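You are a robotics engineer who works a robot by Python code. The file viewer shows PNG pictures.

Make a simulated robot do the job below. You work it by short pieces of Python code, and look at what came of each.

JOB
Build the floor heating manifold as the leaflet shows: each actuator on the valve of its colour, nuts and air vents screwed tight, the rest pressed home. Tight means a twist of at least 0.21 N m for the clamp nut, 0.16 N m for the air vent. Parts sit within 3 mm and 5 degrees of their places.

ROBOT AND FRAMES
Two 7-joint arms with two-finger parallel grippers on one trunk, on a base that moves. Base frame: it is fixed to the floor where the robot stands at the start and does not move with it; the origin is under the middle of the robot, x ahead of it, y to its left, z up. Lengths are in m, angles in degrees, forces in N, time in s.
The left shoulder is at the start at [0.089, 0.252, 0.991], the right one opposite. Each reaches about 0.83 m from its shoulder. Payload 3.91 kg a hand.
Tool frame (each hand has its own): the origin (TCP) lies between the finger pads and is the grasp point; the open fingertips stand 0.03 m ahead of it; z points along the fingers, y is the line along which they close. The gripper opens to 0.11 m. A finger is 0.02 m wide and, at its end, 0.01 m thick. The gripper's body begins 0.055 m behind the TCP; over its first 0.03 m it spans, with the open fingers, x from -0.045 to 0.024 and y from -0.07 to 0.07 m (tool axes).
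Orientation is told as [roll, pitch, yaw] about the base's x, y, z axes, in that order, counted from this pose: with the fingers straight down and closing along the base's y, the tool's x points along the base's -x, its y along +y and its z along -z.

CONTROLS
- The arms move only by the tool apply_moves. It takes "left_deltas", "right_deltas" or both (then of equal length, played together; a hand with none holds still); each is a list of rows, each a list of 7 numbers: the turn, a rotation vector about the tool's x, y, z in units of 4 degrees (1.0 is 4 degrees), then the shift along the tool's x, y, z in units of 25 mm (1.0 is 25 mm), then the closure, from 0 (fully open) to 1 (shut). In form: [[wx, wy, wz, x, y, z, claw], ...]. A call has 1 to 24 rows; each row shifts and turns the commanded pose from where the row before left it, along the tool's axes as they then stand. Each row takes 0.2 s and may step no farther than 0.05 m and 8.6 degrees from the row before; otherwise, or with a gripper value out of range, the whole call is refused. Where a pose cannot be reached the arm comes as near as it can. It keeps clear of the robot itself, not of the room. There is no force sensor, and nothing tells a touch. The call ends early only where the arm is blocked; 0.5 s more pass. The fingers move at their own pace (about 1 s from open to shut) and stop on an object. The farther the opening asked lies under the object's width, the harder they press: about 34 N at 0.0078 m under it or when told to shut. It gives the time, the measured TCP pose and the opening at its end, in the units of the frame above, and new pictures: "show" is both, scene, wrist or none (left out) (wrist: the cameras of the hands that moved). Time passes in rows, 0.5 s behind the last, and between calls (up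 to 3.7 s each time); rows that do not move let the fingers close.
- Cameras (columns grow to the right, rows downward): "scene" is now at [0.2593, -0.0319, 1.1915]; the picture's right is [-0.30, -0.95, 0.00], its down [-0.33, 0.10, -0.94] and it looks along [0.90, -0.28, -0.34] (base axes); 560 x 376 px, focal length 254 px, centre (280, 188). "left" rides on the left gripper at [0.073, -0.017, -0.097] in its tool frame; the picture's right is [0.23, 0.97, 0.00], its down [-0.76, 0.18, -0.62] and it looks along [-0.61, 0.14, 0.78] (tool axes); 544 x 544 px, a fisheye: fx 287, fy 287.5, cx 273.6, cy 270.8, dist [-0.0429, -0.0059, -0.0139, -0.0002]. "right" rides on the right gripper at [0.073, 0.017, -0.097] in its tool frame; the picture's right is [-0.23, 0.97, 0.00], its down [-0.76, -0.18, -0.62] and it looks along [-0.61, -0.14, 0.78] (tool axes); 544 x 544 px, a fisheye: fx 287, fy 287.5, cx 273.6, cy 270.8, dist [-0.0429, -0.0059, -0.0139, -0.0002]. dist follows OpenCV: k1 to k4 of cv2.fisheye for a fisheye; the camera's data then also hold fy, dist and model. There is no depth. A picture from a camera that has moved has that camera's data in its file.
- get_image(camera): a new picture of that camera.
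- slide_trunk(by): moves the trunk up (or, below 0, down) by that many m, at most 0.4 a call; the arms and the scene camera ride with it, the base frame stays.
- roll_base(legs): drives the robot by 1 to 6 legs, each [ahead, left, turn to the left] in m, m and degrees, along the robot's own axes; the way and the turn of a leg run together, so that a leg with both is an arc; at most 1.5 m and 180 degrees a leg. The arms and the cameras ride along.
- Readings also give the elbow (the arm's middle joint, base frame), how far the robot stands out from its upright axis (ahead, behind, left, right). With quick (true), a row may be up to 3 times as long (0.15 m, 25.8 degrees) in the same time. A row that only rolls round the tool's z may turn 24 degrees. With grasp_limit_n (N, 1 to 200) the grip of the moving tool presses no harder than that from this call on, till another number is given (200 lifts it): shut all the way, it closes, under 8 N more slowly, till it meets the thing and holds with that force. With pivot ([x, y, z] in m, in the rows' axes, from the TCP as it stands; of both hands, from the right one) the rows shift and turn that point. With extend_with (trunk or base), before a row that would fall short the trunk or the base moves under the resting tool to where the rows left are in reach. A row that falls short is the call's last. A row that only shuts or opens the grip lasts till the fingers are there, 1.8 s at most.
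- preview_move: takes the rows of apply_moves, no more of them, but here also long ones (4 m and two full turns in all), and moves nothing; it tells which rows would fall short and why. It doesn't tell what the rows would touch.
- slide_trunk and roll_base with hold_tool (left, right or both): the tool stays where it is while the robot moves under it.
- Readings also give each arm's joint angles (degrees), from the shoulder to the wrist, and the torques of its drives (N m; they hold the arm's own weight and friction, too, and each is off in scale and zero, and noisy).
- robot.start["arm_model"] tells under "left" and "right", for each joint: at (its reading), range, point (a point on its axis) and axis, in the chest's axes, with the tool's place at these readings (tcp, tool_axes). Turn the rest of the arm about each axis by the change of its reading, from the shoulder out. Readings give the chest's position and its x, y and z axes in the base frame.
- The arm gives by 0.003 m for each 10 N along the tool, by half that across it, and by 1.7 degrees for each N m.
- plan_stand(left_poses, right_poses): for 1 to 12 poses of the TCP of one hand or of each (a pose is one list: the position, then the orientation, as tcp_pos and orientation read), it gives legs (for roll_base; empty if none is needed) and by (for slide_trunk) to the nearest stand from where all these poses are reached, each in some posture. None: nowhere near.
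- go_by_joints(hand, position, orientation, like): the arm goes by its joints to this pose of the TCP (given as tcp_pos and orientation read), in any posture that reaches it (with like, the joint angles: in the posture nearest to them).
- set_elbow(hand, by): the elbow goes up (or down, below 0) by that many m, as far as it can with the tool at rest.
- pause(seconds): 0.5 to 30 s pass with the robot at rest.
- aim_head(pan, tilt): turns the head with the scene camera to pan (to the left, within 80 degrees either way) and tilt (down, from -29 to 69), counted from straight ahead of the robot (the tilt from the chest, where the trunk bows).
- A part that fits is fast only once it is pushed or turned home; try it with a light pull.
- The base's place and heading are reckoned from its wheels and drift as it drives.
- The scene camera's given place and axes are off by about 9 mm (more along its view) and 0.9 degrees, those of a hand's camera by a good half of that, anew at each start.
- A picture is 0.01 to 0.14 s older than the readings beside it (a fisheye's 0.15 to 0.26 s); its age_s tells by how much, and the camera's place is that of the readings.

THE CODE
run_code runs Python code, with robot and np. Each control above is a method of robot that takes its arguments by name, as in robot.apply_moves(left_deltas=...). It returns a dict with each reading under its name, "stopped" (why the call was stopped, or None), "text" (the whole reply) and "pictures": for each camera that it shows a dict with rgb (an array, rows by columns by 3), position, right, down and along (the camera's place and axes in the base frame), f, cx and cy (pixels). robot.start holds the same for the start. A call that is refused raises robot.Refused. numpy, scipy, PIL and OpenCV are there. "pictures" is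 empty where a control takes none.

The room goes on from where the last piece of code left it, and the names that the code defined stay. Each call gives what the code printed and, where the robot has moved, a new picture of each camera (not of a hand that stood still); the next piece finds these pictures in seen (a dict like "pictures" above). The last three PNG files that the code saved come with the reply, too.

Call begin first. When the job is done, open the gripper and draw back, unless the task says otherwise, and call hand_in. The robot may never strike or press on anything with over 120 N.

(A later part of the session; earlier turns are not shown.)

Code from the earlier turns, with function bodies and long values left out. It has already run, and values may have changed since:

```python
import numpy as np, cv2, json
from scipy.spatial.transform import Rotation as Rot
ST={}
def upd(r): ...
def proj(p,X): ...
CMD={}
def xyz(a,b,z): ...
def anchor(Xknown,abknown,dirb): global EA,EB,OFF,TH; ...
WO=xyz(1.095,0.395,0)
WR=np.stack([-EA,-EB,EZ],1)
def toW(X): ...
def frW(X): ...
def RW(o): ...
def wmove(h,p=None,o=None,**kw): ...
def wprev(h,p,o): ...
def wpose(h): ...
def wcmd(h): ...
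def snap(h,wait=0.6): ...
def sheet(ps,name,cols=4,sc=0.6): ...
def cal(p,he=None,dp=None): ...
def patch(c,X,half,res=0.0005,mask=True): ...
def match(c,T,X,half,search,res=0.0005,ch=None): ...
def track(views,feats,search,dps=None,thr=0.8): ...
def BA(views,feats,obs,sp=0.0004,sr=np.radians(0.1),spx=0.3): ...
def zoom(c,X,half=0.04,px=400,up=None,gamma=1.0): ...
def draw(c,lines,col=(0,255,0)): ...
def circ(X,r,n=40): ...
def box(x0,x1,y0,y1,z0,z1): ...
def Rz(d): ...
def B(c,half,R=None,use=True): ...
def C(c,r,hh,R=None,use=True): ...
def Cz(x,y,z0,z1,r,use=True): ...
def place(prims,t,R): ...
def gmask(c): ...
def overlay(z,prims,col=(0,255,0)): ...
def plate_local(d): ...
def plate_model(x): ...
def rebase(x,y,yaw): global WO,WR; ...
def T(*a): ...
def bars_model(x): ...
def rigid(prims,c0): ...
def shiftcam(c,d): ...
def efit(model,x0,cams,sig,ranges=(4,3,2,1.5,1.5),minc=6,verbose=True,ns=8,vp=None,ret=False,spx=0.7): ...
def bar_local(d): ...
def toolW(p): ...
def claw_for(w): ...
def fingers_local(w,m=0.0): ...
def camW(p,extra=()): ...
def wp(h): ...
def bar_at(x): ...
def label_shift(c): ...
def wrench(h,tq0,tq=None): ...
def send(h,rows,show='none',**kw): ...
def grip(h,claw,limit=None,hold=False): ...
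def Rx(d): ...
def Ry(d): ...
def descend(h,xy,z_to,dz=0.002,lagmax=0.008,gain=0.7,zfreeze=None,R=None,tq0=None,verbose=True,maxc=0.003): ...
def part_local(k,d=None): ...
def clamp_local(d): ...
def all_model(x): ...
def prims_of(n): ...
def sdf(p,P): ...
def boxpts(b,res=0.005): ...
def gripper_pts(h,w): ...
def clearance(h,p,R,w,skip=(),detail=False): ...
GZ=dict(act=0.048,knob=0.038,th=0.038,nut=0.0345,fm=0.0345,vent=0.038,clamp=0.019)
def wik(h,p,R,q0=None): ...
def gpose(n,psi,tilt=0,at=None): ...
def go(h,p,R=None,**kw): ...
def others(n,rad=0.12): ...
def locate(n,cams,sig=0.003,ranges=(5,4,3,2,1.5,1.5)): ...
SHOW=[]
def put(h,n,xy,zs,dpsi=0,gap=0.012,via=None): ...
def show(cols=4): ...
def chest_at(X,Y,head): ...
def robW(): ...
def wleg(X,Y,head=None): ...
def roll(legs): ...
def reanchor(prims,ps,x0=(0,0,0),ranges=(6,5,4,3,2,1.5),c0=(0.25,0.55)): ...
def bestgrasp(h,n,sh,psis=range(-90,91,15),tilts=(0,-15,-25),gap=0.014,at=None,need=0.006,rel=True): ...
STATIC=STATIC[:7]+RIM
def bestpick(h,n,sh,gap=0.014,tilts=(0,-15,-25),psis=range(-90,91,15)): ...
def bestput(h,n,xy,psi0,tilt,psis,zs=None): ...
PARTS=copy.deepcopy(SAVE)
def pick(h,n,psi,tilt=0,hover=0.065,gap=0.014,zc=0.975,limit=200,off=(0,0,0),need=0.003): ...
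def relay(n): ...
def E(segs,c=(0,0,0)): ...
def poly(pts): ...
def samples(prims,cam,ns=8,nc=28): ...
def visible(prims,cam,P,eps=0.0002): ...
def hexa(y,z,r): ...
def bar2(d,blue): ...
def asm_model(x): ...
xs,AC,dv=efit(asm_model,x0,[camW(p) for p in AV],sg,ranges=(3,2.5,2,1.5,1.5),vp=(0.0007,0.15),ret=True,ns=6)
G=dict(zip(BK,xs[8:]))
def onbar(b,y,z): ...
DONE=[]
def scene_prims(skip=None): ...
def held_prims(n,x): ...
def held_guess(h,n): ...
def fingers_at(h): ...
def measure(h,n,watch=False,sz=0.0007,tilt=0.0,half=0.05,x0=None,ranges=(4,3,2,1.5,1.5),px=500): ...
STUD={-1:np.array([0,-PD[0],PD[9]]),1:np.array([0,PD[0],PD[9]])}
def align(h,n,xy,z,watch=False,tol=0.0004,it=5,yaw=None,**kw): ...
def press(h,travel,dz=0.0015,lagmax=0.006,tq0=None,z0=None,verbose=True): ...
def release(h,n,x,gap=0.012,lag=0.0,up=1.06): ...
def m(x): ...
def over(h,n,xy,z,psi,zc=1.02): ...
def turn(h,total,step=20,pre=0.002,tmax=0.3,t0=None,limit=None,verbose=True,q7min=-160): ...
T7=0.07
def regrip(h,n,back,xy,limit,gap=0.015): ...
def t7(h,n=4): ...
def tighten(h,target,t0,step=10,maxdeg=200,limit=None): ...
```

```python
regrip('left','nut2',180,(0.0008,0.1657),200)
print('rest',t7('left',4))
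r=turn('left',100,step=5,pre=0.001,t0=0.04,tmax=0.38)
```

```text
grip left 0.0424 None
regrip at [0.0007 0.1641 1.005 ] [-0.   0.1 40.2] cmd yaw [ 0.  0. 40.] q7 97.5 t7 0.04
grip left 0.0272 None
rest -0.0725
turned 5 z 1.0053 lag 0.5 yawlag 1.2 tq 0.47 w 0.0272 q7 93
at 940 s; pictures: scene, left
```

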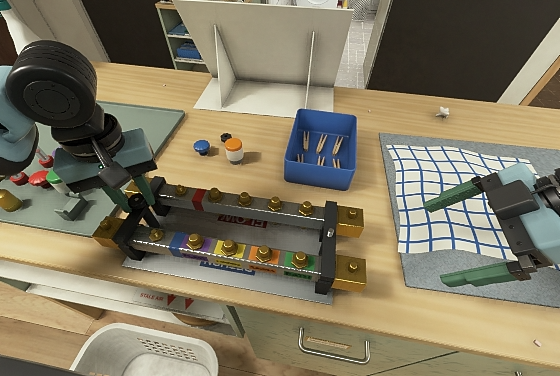

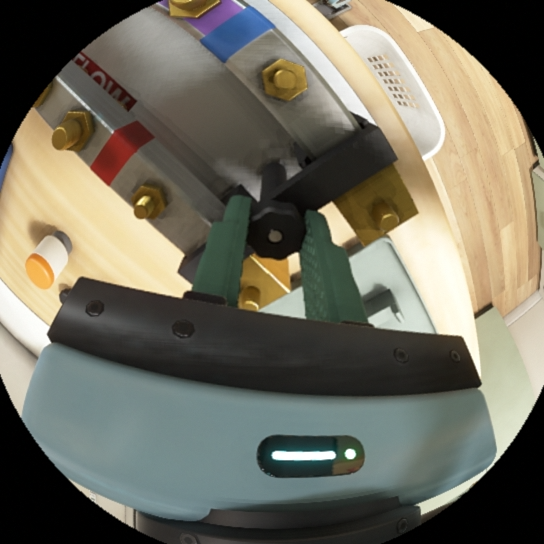

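```python
print('rest',t7('left',2))
pc=toW(CMD['left'][0]); go('left',pc,Rz(2)@WR.T@CMD['left'][1],n=1)
grip('left',claw_for(0.042)); go('left',[0.0008,0.1657,1.0085],hold=1); wp('left'); z7=t7('left',4); print('free t7',z7)
s=snap('left'); SHOW.append(zoom(camW(s),[0,0.166,0.985],0.035,500,gamma=0.6)['rgb'])
grip('left',1.0,limit=200,hold=True); print('closed t7',t7('left',2))
for i in range(12):
    go('left',toW(CMD['left'][0]),Rz(-2)@WR.T@CMD['left'][1],n=1); tq=z7-ST['left_joint torques'][6]; o=wpose('left')[1][2]
    print(i,'tq %.2f'%tq,'yaw',round(o,1),'cmd',round(wcmd('left')[1][2],1),ST['left_gripper_width'])
    if tq>0.42: break
s=snap('left'); SHOW.append(zoom(camW(s),[0,0.166,0.985],0.035,500,gamma=0.6)['rgb']); print('rest',z7-t7('left',3)); show()
```

```text
rest -0.18
grip left 0.042 None
left W [0.0001 0.1651 1.0089] [-0.1  0.  36.9] err [-0.7 -0.6  0.4] w 0.042 tq [11.84, 2.55, 8.75, 0.2, -0.04, -0.03, 0.1]
free t7 0.07500000000000001
grip left 0.0268 None
closed t7 0.055
0 tq 0.46 yaw 36.4 cmd 35.0 0.027
rest 0.16500000000000004
at 949 s; pictures: scene, a.png
```

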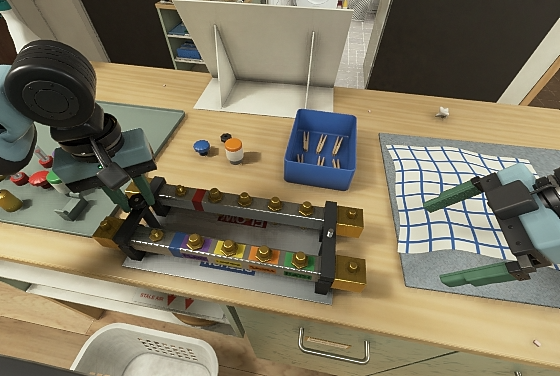

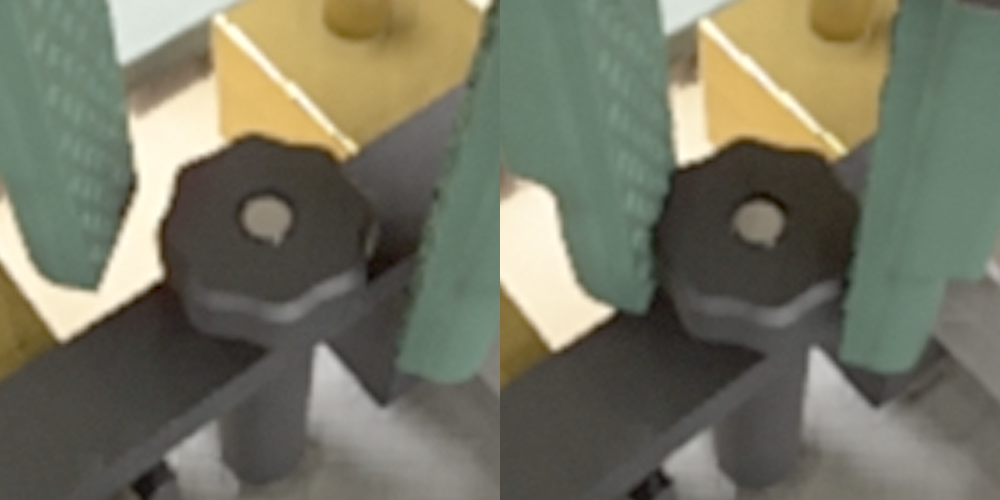

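```python
go('left',toW(CMD['left'][0]),Rz(1)@WR.T@CMD['left'][1],n=1)
release('left','nut2',[0,0.1659,0.9745,0],gap=0.015)
for n in('nut1','blue','ora'): PARTS[n]['p'][2]=0.8995
GZ['nut']=0.036
go('left',[0.2,0.13,1.04],[0,0,0])
p,R=gpose('nut1',0); print(wik('left',p,R),clearance('left',p,R,0.042,['nut1'],True))
pick('left','nut1',0,gap=0.012,zc=1.008)
over('left','nut1',STUD[-1],0.995,50,zc=1.012)
x=align('left','nut1',STUD[-1][:2],0.9937,True,half=0.04,px=400,tol=0.0007,it=3)
d=press('left',x[2]-0.975,dz=0.0015,lagmax=0.003)
x=measure('left','nut1',True,half=0.04,px=400); show(3); print(ST['left_joint angles'],ST['left_joint torques'])
```

```text
grip left 0.042 None
(array([106.0584,  14.0788, -77.5514,  31.2937,  77.2547, -89.4505,  16.5149]), np.float64(1.5112029889276718e-05)) (np.float64(0.02830934283363216), 'blue')
nut1 clearance (np.float64(0.02830934283363216), 'blue')
locate nut1 [0.2792 0.107 ] shift mm [-1.5 -0.7]
at grasp: off mm [ 1.   0.8 -2.1]
grip left 0.0287 None
measure nut1 [ 0.0006 -0.1656  0.9931 49.91    0.      0.    ] vs reading mm [-1.1 -0.2 -1.2] cam corr [[-0.2, -1.5, -0.8], [0.4, -1.7, -0.8]]
  error mm [-0.59 -0.27  0.58] yaw 0
down 1.4 lag 0.1 dxy [-1.4  0.5] F [ 0. -0. -1.]
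down 4.6 lag -1.6 dxy [-0.5 -0.6] F [ 0. -0. -1.]
down 4.3 lag 0.2 dxy [-0.6  0.2] F [ 0. -0. -1.]
down 5.3 lag 0.7 dxy [-1.6 -0.5] F [ 0. -1. -1.]
down 8.2 lag -0.7 dxy [-1.1  1.3] F [ 0. -0. -1.]
down 8.8 lag 0.2 dxy [-2.2 -0.8] F [ 0. -1. -2.]
down 9.8 lag 0.7 dxy [ 0.  -0.3] F [ 0. -0. -1.]
down 11.7 lag 0.3 dxy [-0.5  0.1] F [ 1. -1. -1.]
down 12.3 lag 1.2 dxy [-0.8  0.1] F [ 0. -1. -3.]
down 12.3 lag 2.7 dxy [-0.8  0.1] F [ 2. -1. -7.]
down 12.4 lag 4.1 dxy [-0.8  0.1] F [ 4. -4. -9.]
measure nut1 [-0.0005 -0.1666  0.9823 49.91    0.      0.    ] vs reading mm [-1.4 -1.3  0.4] cam corr [[-0.4, -1.8, -1.3], [0.3, -1.4, -0.6]]
[110.8, 9.5, -81.9, 101.7, 89.3, -98.2, 141.8] [14.43, 0.01, 7.55, -0.56, -0.6, 0.58, 0.04]
at 973 s; pictures: scene, left, a.png
```

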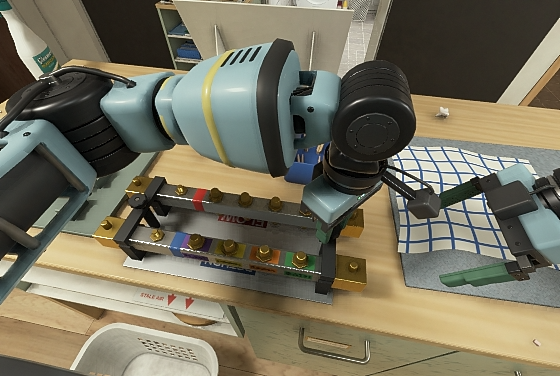

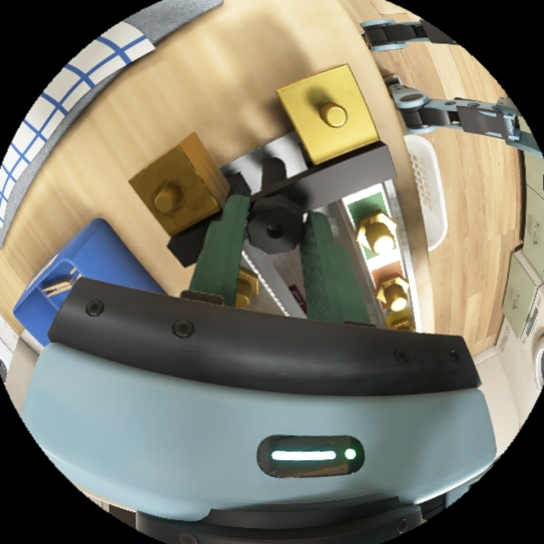

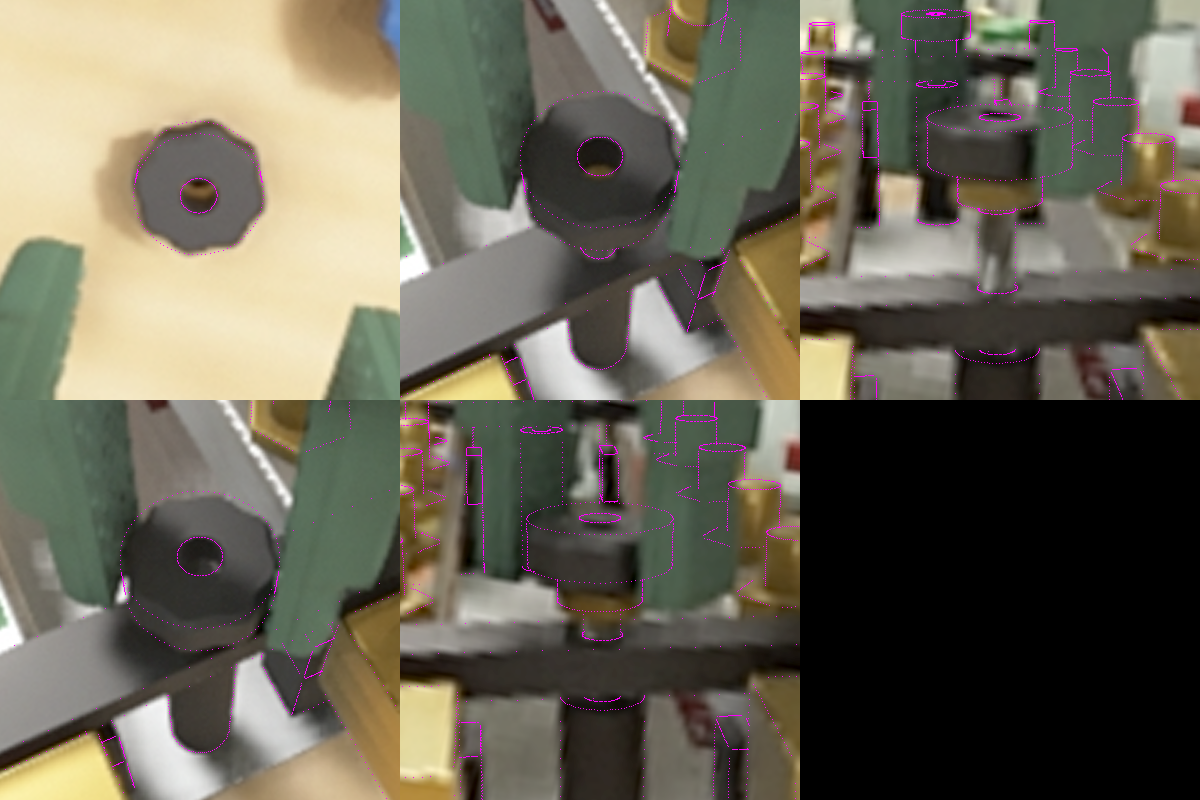

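```python
go('right',[0.0,-0.37,1.03])
def screw(h,n,xy,first,tmax,back=270,strokes=7,step=15,t0=0.06,limit=200,zmin=0):
    tot=0
    for k in range(strokes):
        if k or not first: 
            regrip(h,n,back,xy,limit)
        z0=wpose(h)[0][2]; d,tq=turn(h,first if (k==0 and first) else back,step=step,t0=t0,tmax=tmax,verbose=False); tot+=d
        print('stroke',k,'turned',tot,'z %.4f -> %.4f'%(z0,wpose(h)[0][2]),'tq %.2f'%tq,'w',ST[h+'_gripper_width'])
        if abs(tq)>tmax: break
    return tot,tq
r=screw('left','nut1',(0.0005,-0.165),290,0.2,strokes=6)
x=measure('left','nut1',True,half=0.035,px=500,sz=0.002); show(2)
```

```text
stroke 0 turned 290 z 1.0158 -> 1.0132 tq 0.03 w 0.0287
grip left 0.0436 None
regrip at [ 0.0025 -0.1661  1.0134] [ 0.2  0.  29.9] cmd yaw [ 0.  0. 30.] q7 121.9 t7 0.11
grip left 0.0287 None
stroke 1 turned 560 z 1.0125 -> 1.0114 tq 0.05 w 0.0287
grip left 0.0437 None
regrip at [ 0.0015 -0.1641  1.0113] [ 0.2  0.  30.3] cmd yaw [ 0.  0. 30.] q7 122.2 t7 0.07
grip left 0.0285 None
stroke 2 turned 830 z 1.0109 -> 1.0105 tq 0.03 w 0.0285
grip left 0.0438 None
regrip at [ 0.0009 -0.1641  1.0088] [ 0.4 -0.2 30.2] cmd yaw [ 0.  0. 30.] q7 122.3 t7 0.12
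grip left 0.0289 None
stroke 3 turned 1100 z 1.0089 -> 1.0077 tq 0.06 w 0.0289
grip left 0.0436 None
regrip at [ 0.0028 -0.1641  1.0064] [ 0.4  0.  30.4] cmd yaw [ 0.  0. 30.] q7 122.2 t7 0.05
grip left 0.0288 None
stroke 4 turned 1370 z 1.0065 -> 1.0055 tq 0.13 w 0.0288
grip left 0.0439 None
regrip at [ 0.001  -0.1654  1.0048] [ 0.1  0.1 30.2] cmd yaw [ 0.  0. 30.] q7 122.2 t7 0.08
grip left 0.0298 None
stroke 5 turned 1415 z 1.0049 -> 1.0053 tq 0.23 w 0.0287
measure nut1 [  0.0017  -0.1655   0.9716 -14.59     0.       0.    ] vs reading mm [0.1 0.2 0.2] cam corr [[-0.2, 1.3, -0.3], [-5.6, -0.4, -0.9]]
at 1057 s; pictures: scene, right, left, a.png
```

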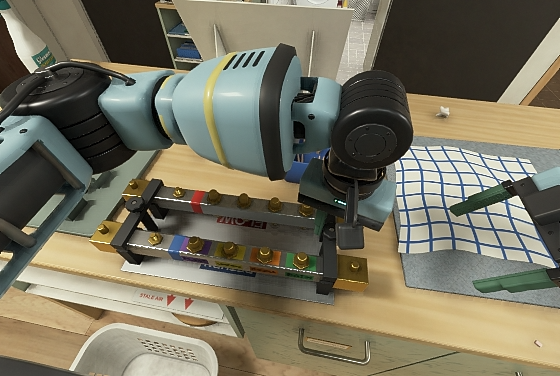

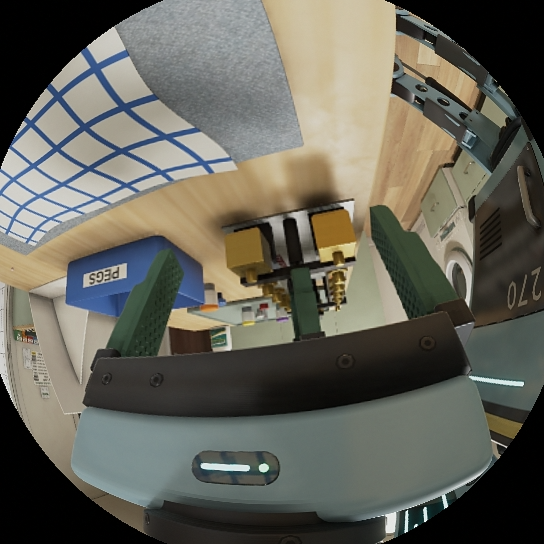

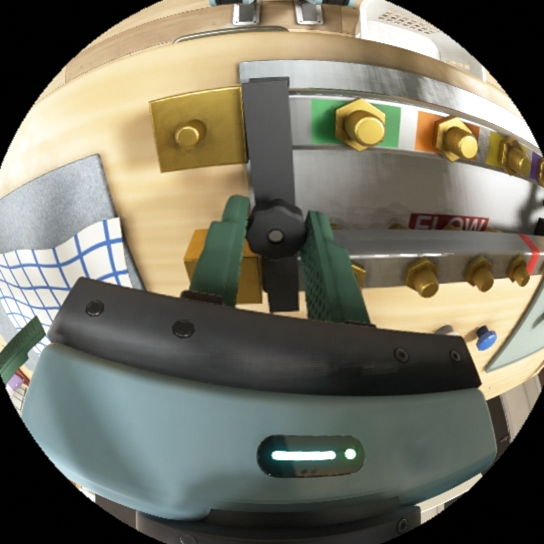

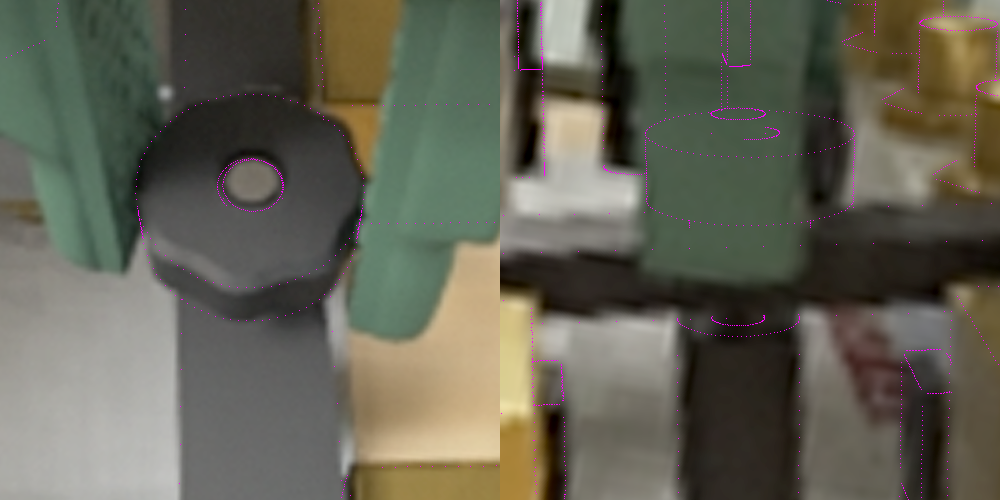

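```python
SHOW.clear()
go('left',toW(CMD['left'][0])+[0,0,0.001],Rz(0.7)@WR.T@CMD['left'][1],n=1)
Rkeep=WR.T@CMD['left'][1]
release('left','nut1',[0,-0.1659,0.9745,0],gap=0.015)
def survey(views=None):
    V=[]
    for p,o in views or [([0.02,-0.13,1.07],[0,0,-15]),([0.02,0.0,1.07],[0,0,-15]),([0.02,0.14,1.07],[0,0,0])]:
        go('left',p,o); V.append(snap('left'))
    return V
V=survey(); V.append(snap('right',0))
sheet([overlay(camW(p),scene_prims(),(255,0,255)) for p in V],'a.png',2,1.4)
```

```text
grip left 0.0444 None
at 1065 s; pictures: scene, left, a.png
```

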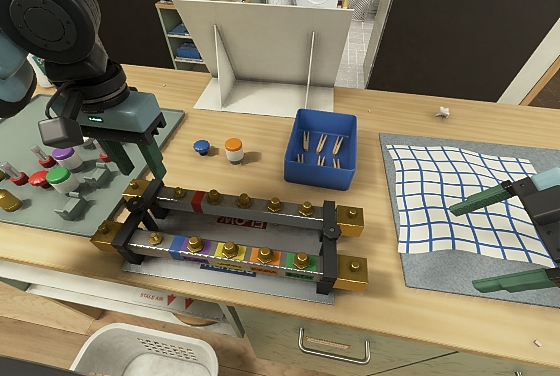

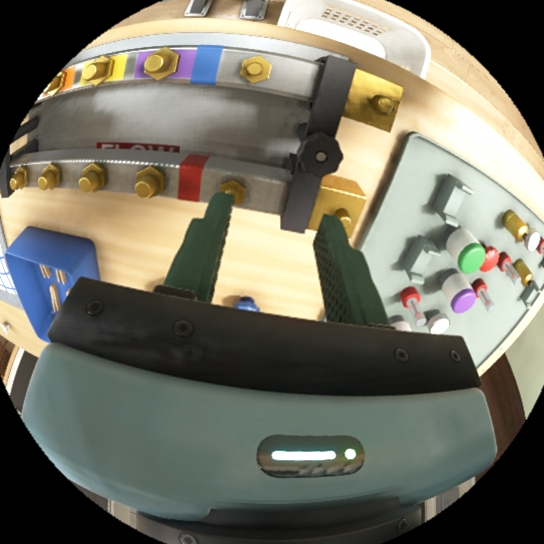

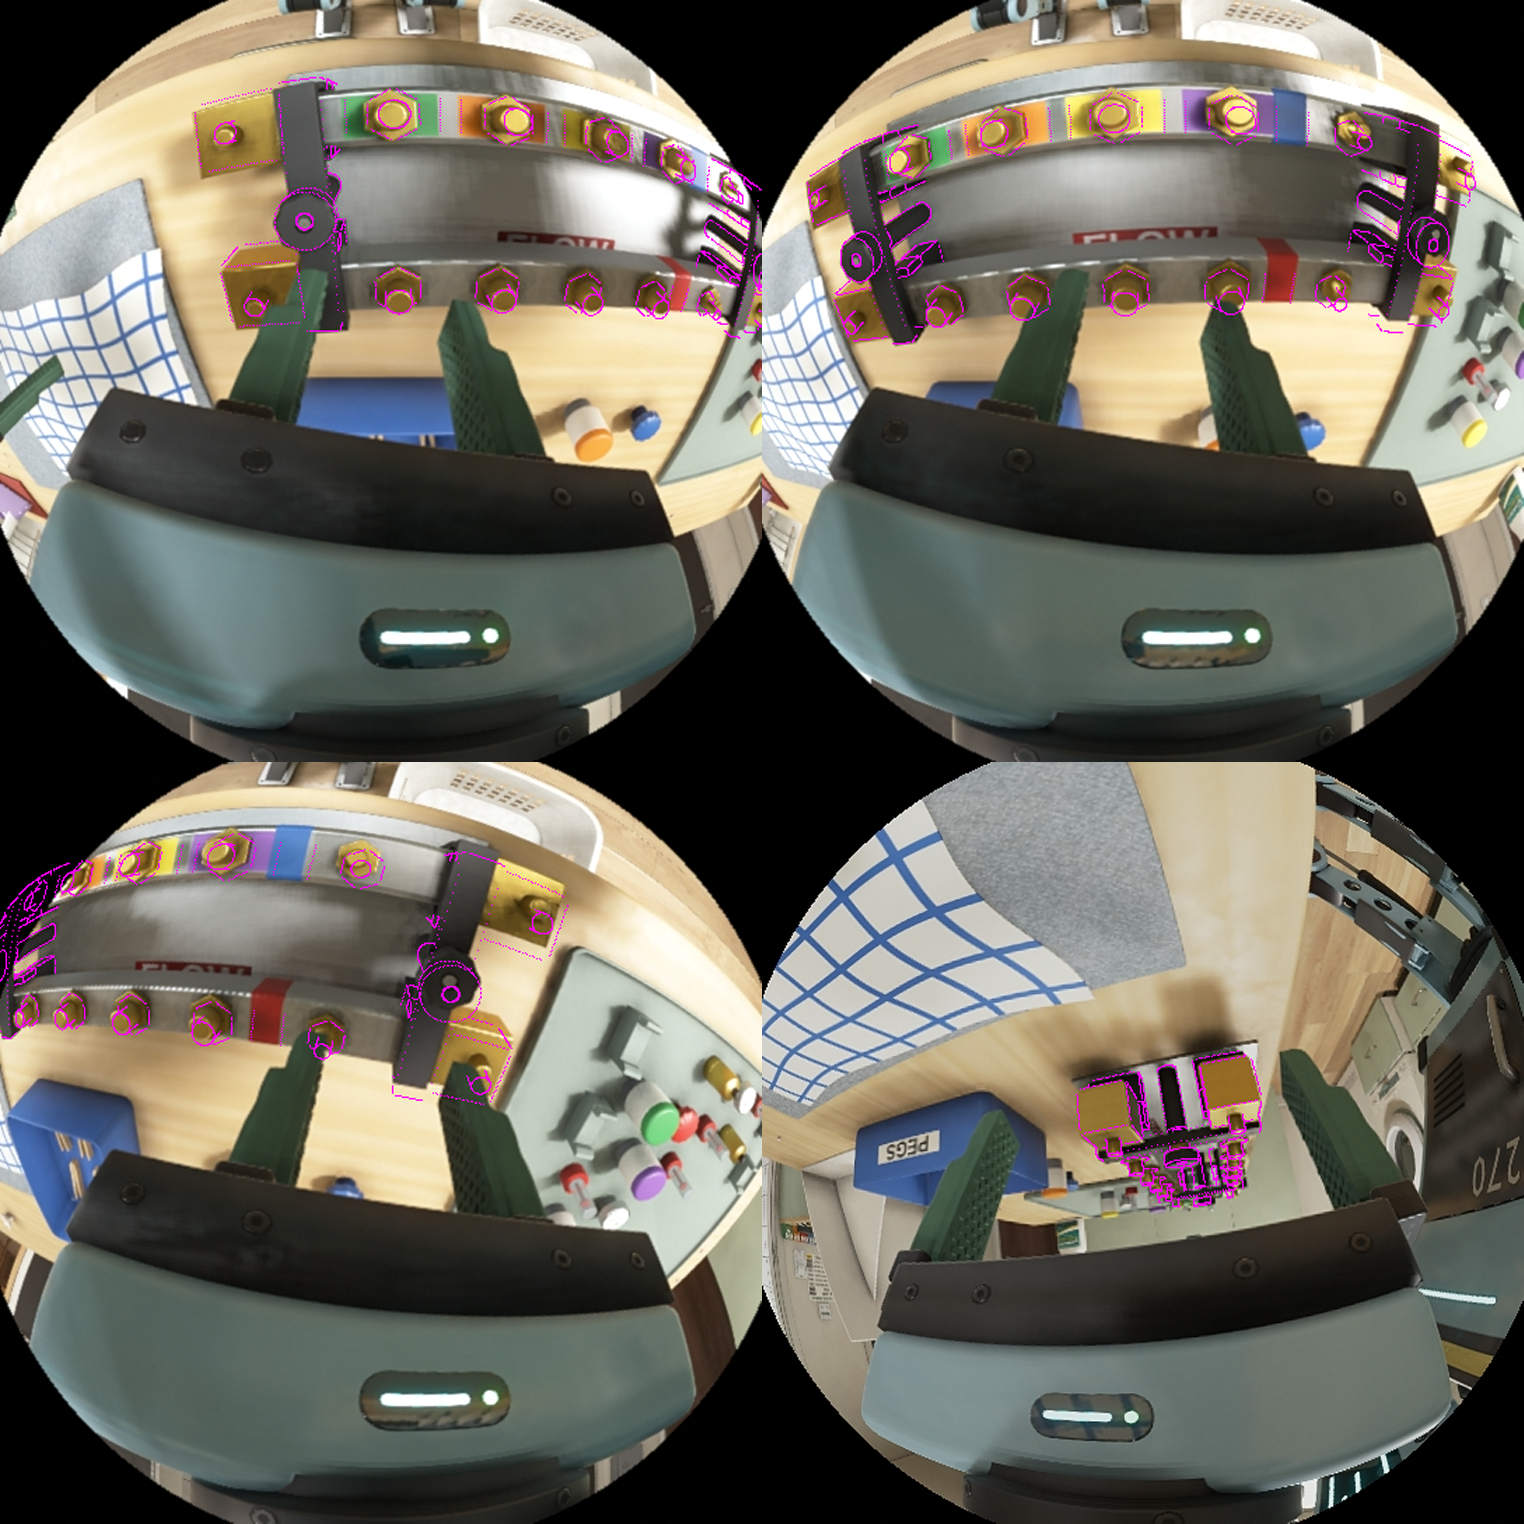

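```python
DRIFT=[]
def follow_asm(V,x0=(0,0,0),ranges=(5,4,3,2,1.5)):
    global STATIC
    oldO,oldR=WO.copy(),WR.copy(); x=reanchor(scene_prims(),V,x0=x0,ranges=ranges,c0=(0,0)); DRIFT.append(x)
    D=WR.T@oldR; t=toW(oldO)
    for n,q in PARTS.items():
        if n not in DONE and not q.get('held'): q['p']=t+D@q['p']
    STATIC=place(STATIC,t,D); return x
x=follow_asm(V,(-0.002,-0.0015,1.3))
sheet([overlay(camW(p),scene_prims()+sum([prims_of(n) for n in PARTS if n not in DONE],[]),(255,0,255)) for p in V[:3]],'a.png',3,1.1)
```

```text
efit n 3518 med px 0.55
efit n 3641 med px 0.45
anchor [-0.0033 -0.0005  1.268   0.0004] 
 [[-0.04  0.3   1.14 -0.1   0.21 -0.01]
 [-0.27 -0.01  0.05 -0.01 -0.06 -0.15]
 [-0.36  0.83 -0.85  0.07  0.01  0.06]
 [ 0.07 -0.96 -0.33 -0.07 -0.08  0.01]]
robot [-0.4029 -0.1314 -1.258 ]
at 1065 s; pictures: a.png
```

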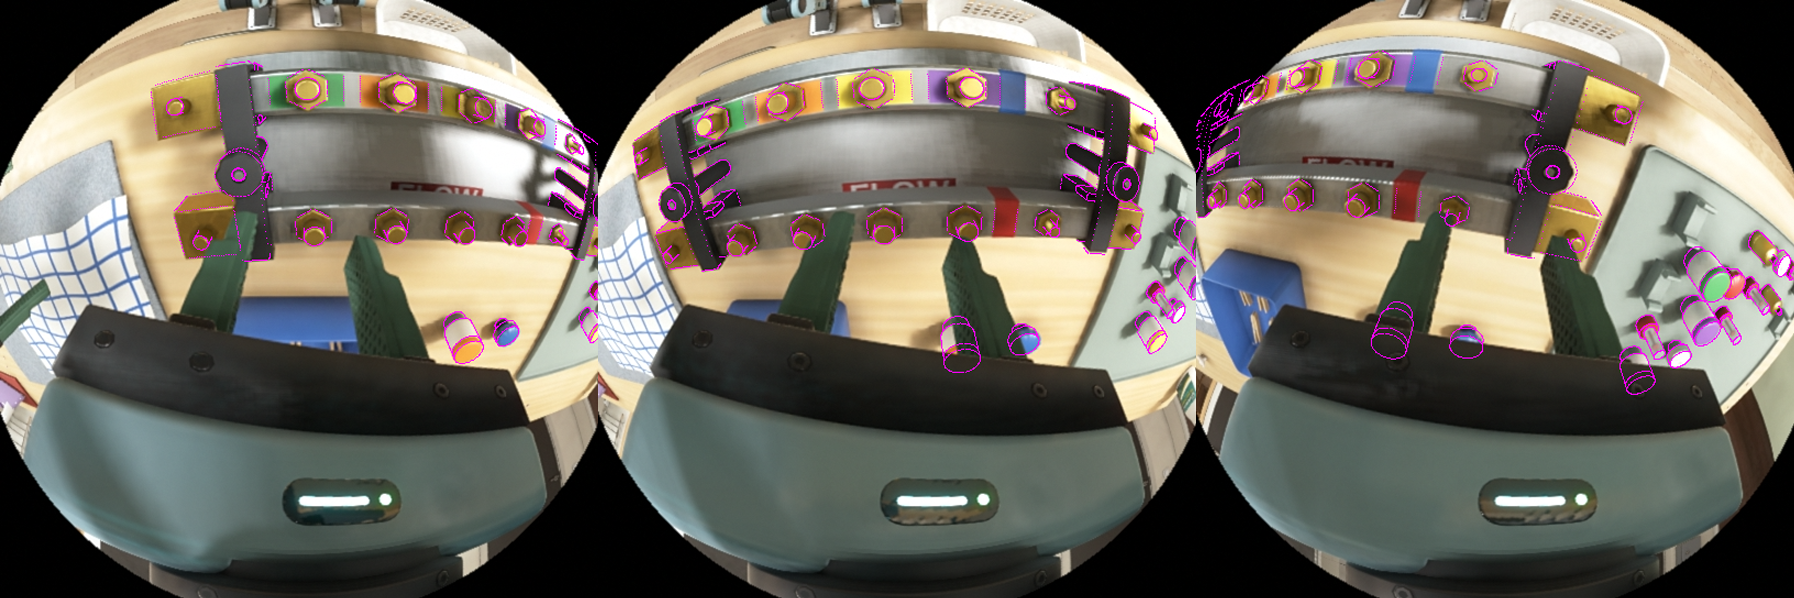

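```python
def centre_on(h,n,psi,z,hover=0.03,w=None):
    q=PARTS[n]; go(h,[q['p'][0],q['p'][1],max(z+hover,1.05)],[0,0,psi],claw=claw_for(w)); go(h,[q['p'][0],q['p'][1],z+0.012],step=0.015); go(h,[q['p'][0],q['p'][1],z],step=0.005,hold=1)
    for i in range(3):
        s=snap(h); c=camW(s); sp=scene_prims()
        _,cs2,dv=efit(lambda x:place(sp,[x[0],0,0],np.eye(3)),[0.],[c],[1e-6],vp=(0.001,0.15),ret=True,ranges=(4,3,2,1.5),ns=6,verbose=False)
        t,R=c['toolW']; t=cs2[0]['position']+Rot.from_rotvec(dv[0,3:]).as_matrix()@(t-c['position']); e=np.array([q['p'][0],q['p'][1],z])-t; print('centre error mm',(e*1000).round(1))
        if np.linalg.norm(e[:2])<0.0007 and abs(e[2])<0.001 or i==2: break
        go(h,toW(CMD[h][0])+0.8*e,hold=1)
    SHOW.append(overlay(zoom(cs2[0],q['p']+[0,0,0.01],0.04,450,gamma=0.6),sp,(255,0,255)))
def final_twist(h,target,step=5,maxn=40):
    z7=ST['_z7']; out=[]
    for i in range(maxn):
        if ST[h+'_joint angles'][6]-step<-160: break
        go(h,toW(CMD[h][0]),Rz(-step)@WR.T@CMD[h][1],n=1); tq=z7-ST[h+'_joint torques'][6]
        out.append('%d: tq %.2f yawlag %.1f w %.4f'%((i+1)*step,tq,(wpose(h)[1][2]-wcmd(h)[1][2]+180)%360-180,ST[h+'_gripper_width']))
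        if tq>target: break
    print('\n'.join(out)); return tq
centre_on('left','nut1',51.6,1.0085,w=0.042); ST['_z7']=t7('left',4); print(ST['_z7'])
grip('left',1.0,limit=200,hold=True)
final_twist('left',0.40)
s=snap('left'); SHOW.append(zoom(camW(s),[0,-0.166,0.985],0.04,450,gamma=0.6)['rgb']); show()
```

```text
centre error mm [-1.1  1.3  2.1]
centre error mm [-1.1  0.6  1.5]
centre error mm [ 0.5 -0.4 -2.5]
0.08
grip left 0.028 None
5: tq 0.14 yawlag 0.4 w 0.0280
10: tq 0.14 yawlag 0.3 w 0.0280
15: tq 0.18 yawlag 0.7 w 0.0280
20: tq 0.20 yawlag 0.6 w 0.0280
25: tq 0.21 yawlag 0.7 w 0.0280
30: tq 0.21 yawlag 0.3 w 0.0280
35: tq 0.21 yawlag 0.7 w 0.0280
40: tq 0.21 yawlag 0.4 w 0.0280
45: tq 0.20 yawlag 0.4 w 0.0280
50: tq 0.25 yawlag 0.4 w 0.0280
55: tq 0.25 yawlag 0.5 w 0.0280
60: tq 0.29 yawlag 0.5 w 0.0280
65: tq 0.28 yawlag 0.7 w 0.0280
70: tq 0.32 yawlag 0.6 w 0.0280
75: tq 0.34 yawlag 0.9 w 0.0280
80: tq 0.36 yawlag 0.8 w 0.0280
85: tq 0.32 yawlag 0.7 w 0.0280
90: tq 0.38 yawlag 0.8 w 0.0280
95: tq 0.39 yawlag 0.9 w 0.0280
100: tq 0.36 yawlag 1.0 w 0.0280
105: tq 0.42 yawlag 0.9 w 0.0280
at 1087 s; pictures: scene, left, a.png
```

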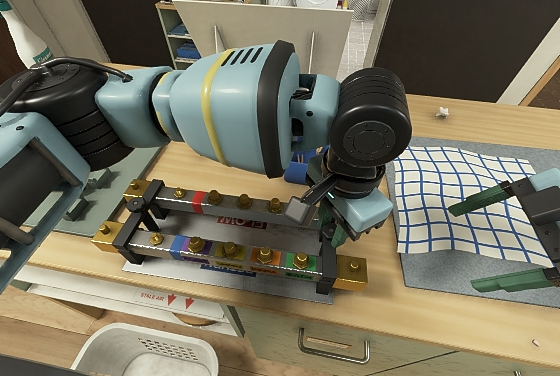

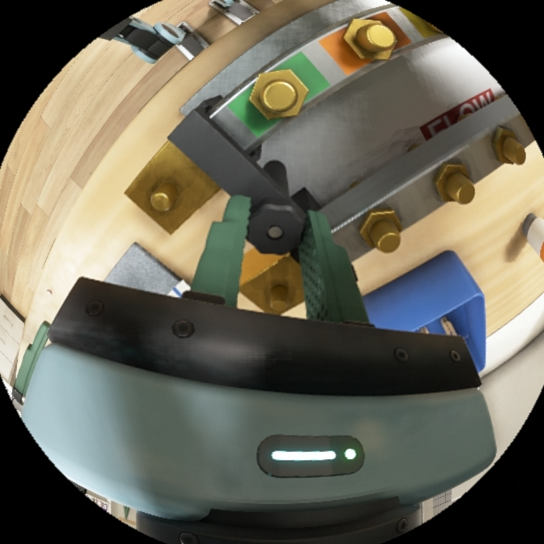

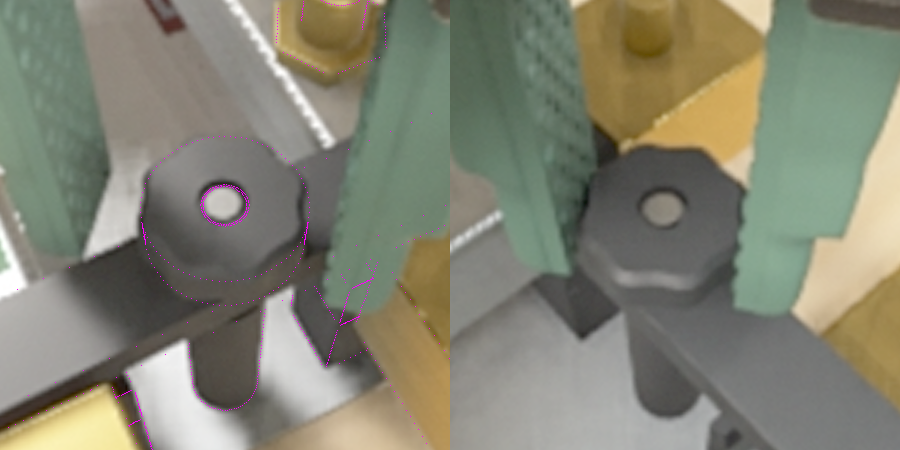

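```python
go('left',toW(CMD['left'][0]),Rz(0.8)@WR.T@CMD['left'][1],n=1)
release('left','nut1',[0,-0.1659,0.9745,0],gap=0.015)
def measure(h,n,watch=False,sz=0.0007,tilt=0.0,half=0.05,x0=None,ranges=(4,3,2,1.5,1.5),px=500,vp=(0.0009,0.15),quiet=False):
    o='right' if h=='left' else 'left'
    s=snap(h); cams=[camW(s)]
    if watch: cams.append(camW(snap(o,0),extra=fingers_at(h)))
    g=held_guess(h,n) if x0 is None else np.array(x0); sp=scene_prims(n); k=PARTS[n]['k']
    x,cs2,dv=efit(lambda x:sp+held_prims(n,x),g,cams,[0.002,0.002,sz,0.5*(k=='clamp'),tilt,tilt],vp=vp,ret=True,ranges=ranges,ns=6,verbose=False)
    t,R=cams[0]['toolW']; D=Rot.from_rotvec(dv[0,3:]).as_matrix(); t=cs2[0]['position']+D@(t-cams[0]['position']); PARTS[n]['relv']=(D@R).T@(x[:3]-t)
    print('measure',n,x[:3],x[4:].round(1) if tilt else '','in hand mm',(PARTS[n]['relv']*1000).round(1),'cam corr',(dv[:,:3]*1000).round(1).tolist(),np.degrees(dv[:,5]).round(2))
    if not quiet:
        for c in cs2: SHOW.append(overlay(zoom(c,x[:3]+[0,0,0.012*(k!='clamp')],half,px,gamma=0.75),sp+held_prims(n,x),(255,0,255)))
    return x
V=survey(); x=follow_asm(V,ranges=(4,3,2,1.5))
VENT={b:onbar(b,G['ay'],G['az']) for b in('blue','red')}; print(VENT, G['ahz'])
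SHL=np.array([-0.35,0.12])
g=bestpick('left','v1',SHL,tilts=(0,)); print(g)
go('left',[0.0,0.35,1.06],[0,0,0])
pick('left','v1',g[0],zc=1.0)
over('left','v1',VENT['blue'],0.988,70,zc=1.003)
x=align('left','v1',VENT['blue'][:2],0.9865,False,half=0.045,px=400,tol=0.0007,it=3)
d=press('left',x[2]-0.967,dz=0.0015,lagmax=0.003)
x=measure('left','v1',False,half=0.045,px=400); show(3); print(ST['left_joint angles'],ST['left_joint torques'])
```

```text
grip left 0.0428 None
efit n 2238 med px 0.54
efit n 2356 med px 0.42
anchor [ 0.0013  0.0002  0.1231 -0.0009] 
 [[-0.26 -0.29 -0.06 -0.18 -0.19  0.11]
 [ 0.17  0.1   0.2  -0.03  0.04  0.01]
 [ 0.07  0.23 -0.12  0.26  0.11 -0.09]]
robot [-0.4045 -0.1307 -1.3812]
{'blue': array([-0.0485,  0.112 ,  0.9834]), 'red': array([0.048 , 0.1125, 0.9834])} 0.03405371307959448
(0, 0, np.float64(0.0085), array([107.,  89., -91.,  89.,  90., -83.,   1.]))
v1 clearance (np.float64(0.009424847943159266), 'th2')
locate v1 [0.0065 0.472 ] shift mm [ 0.6 -1.8]
at grasp: off mm [-0.6 -0.4  0.1]
grip left 0.0284 None
measure v1 [-0.0464  0.114   0.9884]  in hand mm [-0.5 -0.1 36. ] cam corr [[0.5, 0.7, -1.6]] [0.06]
  error mm [-2.12 -2.03 -1.86] yaw 0
measure v1 [-0.0491  0.1119  0.9865]  in hand mm [-0.2 -0.5 38. ] cam corr [[0.3, 1.1, 0.3]] [-0.06]
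  error mm [ 0.6   0.09 -0.02] yaw 0
down 2.8 lag -1.3 dxy [ 0.6 -1.4] F [ 0.  0. -1.]
down 4.5 lag -1.5 dxy [ 1.5 -0.9] F [-0. -0. -1.]
down 6.1 lag -1.6 dxy [ 0.7 -1.4] F [-1. -0. -2.]
down 6.8 lag -0.8 dxy [1.1 0.1] F [-2. -1. -1.]
down 7.1 lag 0.4 dxy [1.  0.2] F [-3. -1. -2.]
down 8.7 lag 0.3 dxy [ 1.8 -0.6] F [-0. -1. -5.]
down 8.7 lag 1.8 dxy [ 1.7 -0.6] F [-2. -1. -9.]
down 8.8 lag 3.2 dxy [ 1.7 -0.6] F [ -2.  -1. -13.]
measure v1 [-0.0476  0.1115  0.9781]  in hand mm [-0.2 -0.4 36.3] cam corr [[0.5, 0.9, -1.1]] [0.09]
[107.7, 61.6, -76.4, 135.6, 94.2, -97.9, 145.6] [7.6, 0.58, 4.72, 0.64, 0.4, 0.19, 0.08]
at 1117 s; pictures: scene, left, a.png
```

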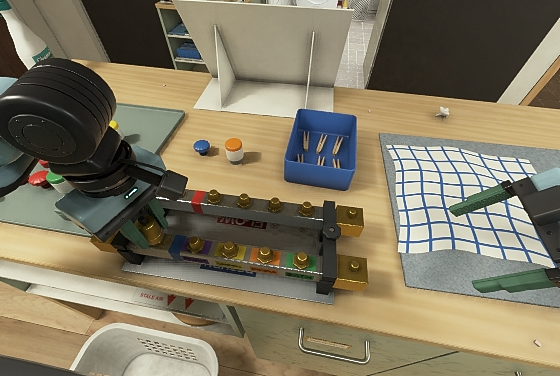

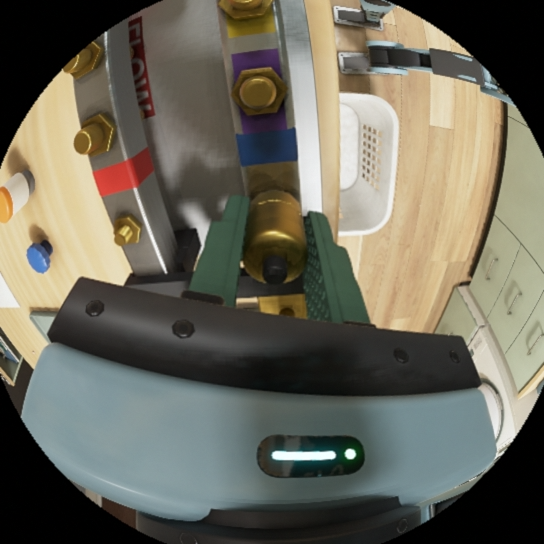

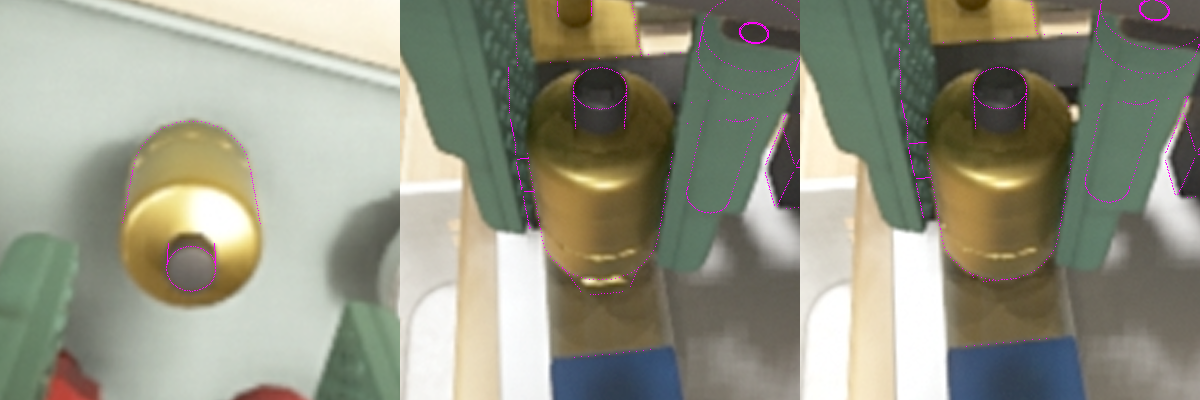

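```python
s=snap('left',0); c=camW(s); sp=scene_prims()
_,cs2,dv=efit(lambda x:place(sp,[x[0],0,0],np.eye(3)),[0.],[c],[1e-6],vp=(0.001,0.15),ret=True,ranges=(3,2,1.5),ns=6,verbose=False)
ims=[]
for cc in [cs2[0],AC[5],AC[8],AC[10],AC[11],AC[1]]:
    P=VENT['red']*[1,1,0]+[0,0,0.975] if cc is not AC[5] else VENT['blue']*[1,1,0]+[0,0,0.975]
    z=zoom(cc,P,0.02,400,gamma=0.7); im=z['rgb'].copy()
    for zz,col in((0.967,(255,0,0)),(0.9785,(0,255,0)),(0.9834,(0,0,255))):
        u=proj(z,P*[1,1,0]+[0,0,zz]); cv2.drawMarker(im,(int(u[0]),int(u[1])),col,cv2.MARKER_CROSS,10,1)
    ims.append(im)
sheet(ims,'a.png',3,1)
```

```text
at 1117 s; pictures: a.png
```

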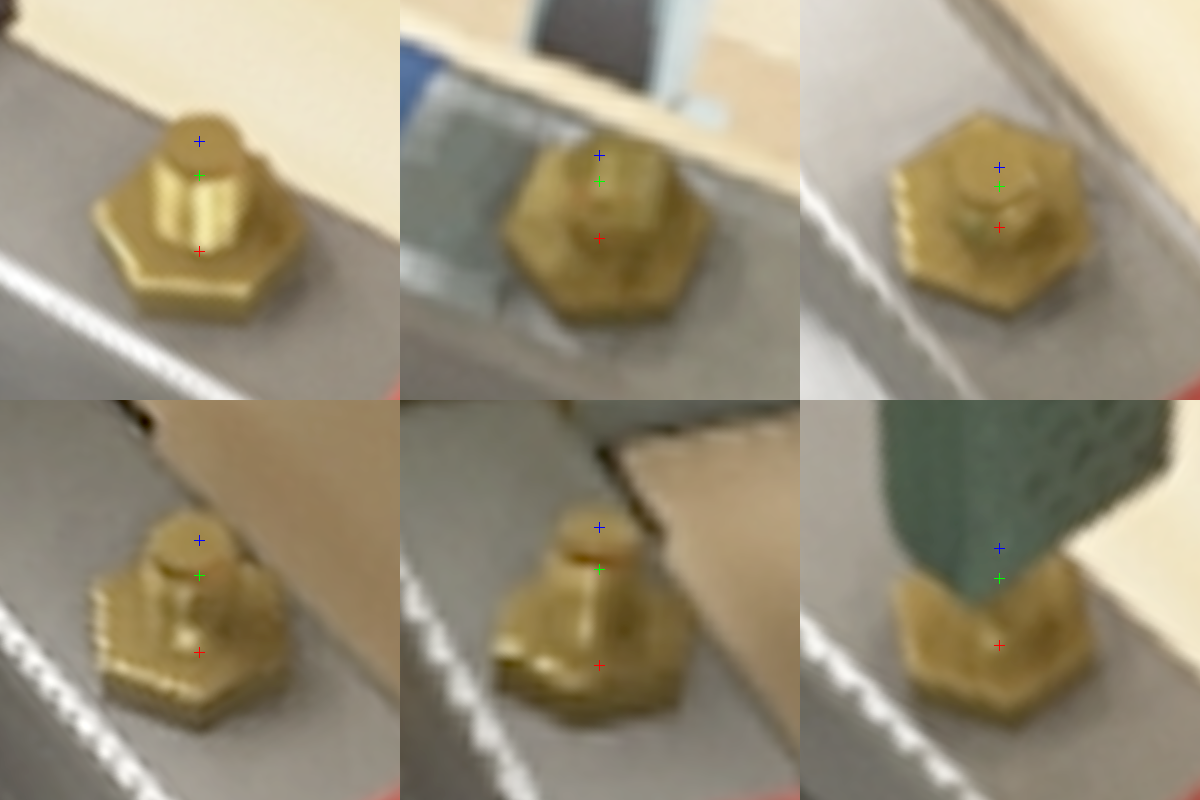

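```python
pc=toW(CMD['left'][0]); go('left',pc+[0,0,0.0015],n=1)
r=screw('left','v1',(-0.0488,0.1112),290,0.17,strokes=7,t0=0.07)
x=measure('left','v1',False,half=0.045,px=500,sz=0.002); show(2)
```

```text
stroke 0 turned 290 z 1.0154 -> 1.0133 tq 0.04 w 0.0281
grip left 0.0435 None
regrip at [-0.0479  0.1115  1.012 ] [ 0.3  0.  50.1] cmd yaw [ 0.  0. 50.] q7 125.2 t7 0.12
grip left 0.0283 None
stroke 1 turned 560 z 1.0132 -> 1.0121 tq 0.03 w 0.0285
grip left 0.0428 None
regrip at [-0.0473  0.1119  1.0123] [ 0.3 -0.1 50.3] cmd yaw [ 0.  0. 50.] q7 125.3 t7 0.04
grip left 0.028 None
stroke 2 turned 830 z 1.0115 -> 1.0108 tq 0.06 w 0.0279
grip left 0.0431 None
regrip at [-0.0479  0.1111  1.0099] [ 0.3  0.  50.3] cmd yaw [ 0.  0. 50.] q7 125.2 t7 0.09
grip left 0.0282 None
stroke 3 turned 1100 z 1.0098 -> 1.0100 tq 0.07 w 0.0282
grip left 0.043 None
regrip at [-0.0479  0.1112  1.0087] [ 0.4 -0.1 50.3] cmd yaw [ 0.  0. 50.] q7 125.2 t7 0.0
grip left 0.028 None
stroke 4 turned 1370 z 1.0087 -> 1.0092 tq 0.09 w 0.0283
grip left 0.0431 None
regrip at [-0.0471  0.1123  1.0093] [ 0.3 -0.1 50.2] cmd yaw [ 0.  0. 50.] q7 125.1 t7 0.02
grip left 0.028 None
stroke 5 turned 1430 z 1.0093 -> 1.0091 tq 0.22 w 0.0279
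measure v1 [-0.0497  0.1128  0.973 ]  in hand mm [ 1.3 -0.3 34.9] cam corr [[-0.9, 0.5, -1.1]] [0.05]
at 1200 s; pictures: scene, left, a.png
```

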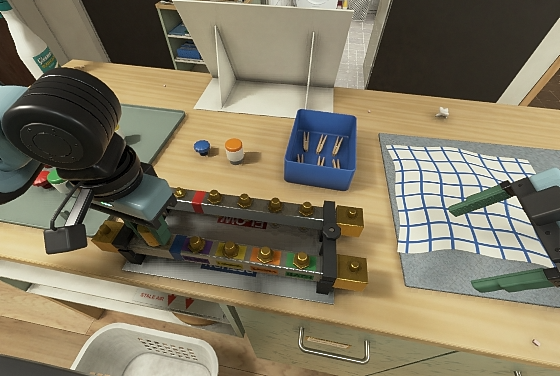

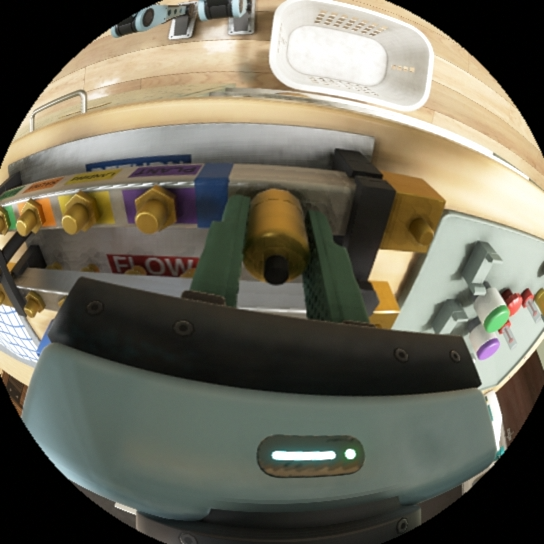

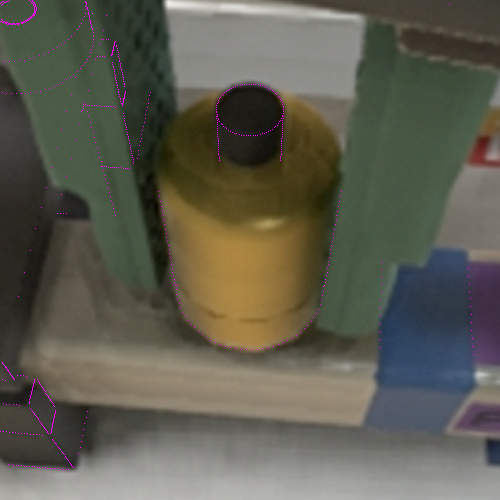

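```python
ST['_z7']=0.07
final_twist('left',0.33)
x=measure('left','v1',False,half=0.045,px=500,sz=0.002); show(2)
```

```text
5: tq 0.27 yawlag 0.5 w 0.0279
10: tq 0.33 yawlag 0.8 w 0.0279
15: tq 0.30 yawlag 0.4 w 0.0279
20: tq 0.44 yawlag 0.8 w 0.0279
measure v1 [-0.0495  0.1131  0.9733]  in hand mm [ 1.9 -1.  35.2] cam corr [[-0.1, 0.6, -0.4]] [0.03]
at 1203 s; pictures: scene, left, a.png
```

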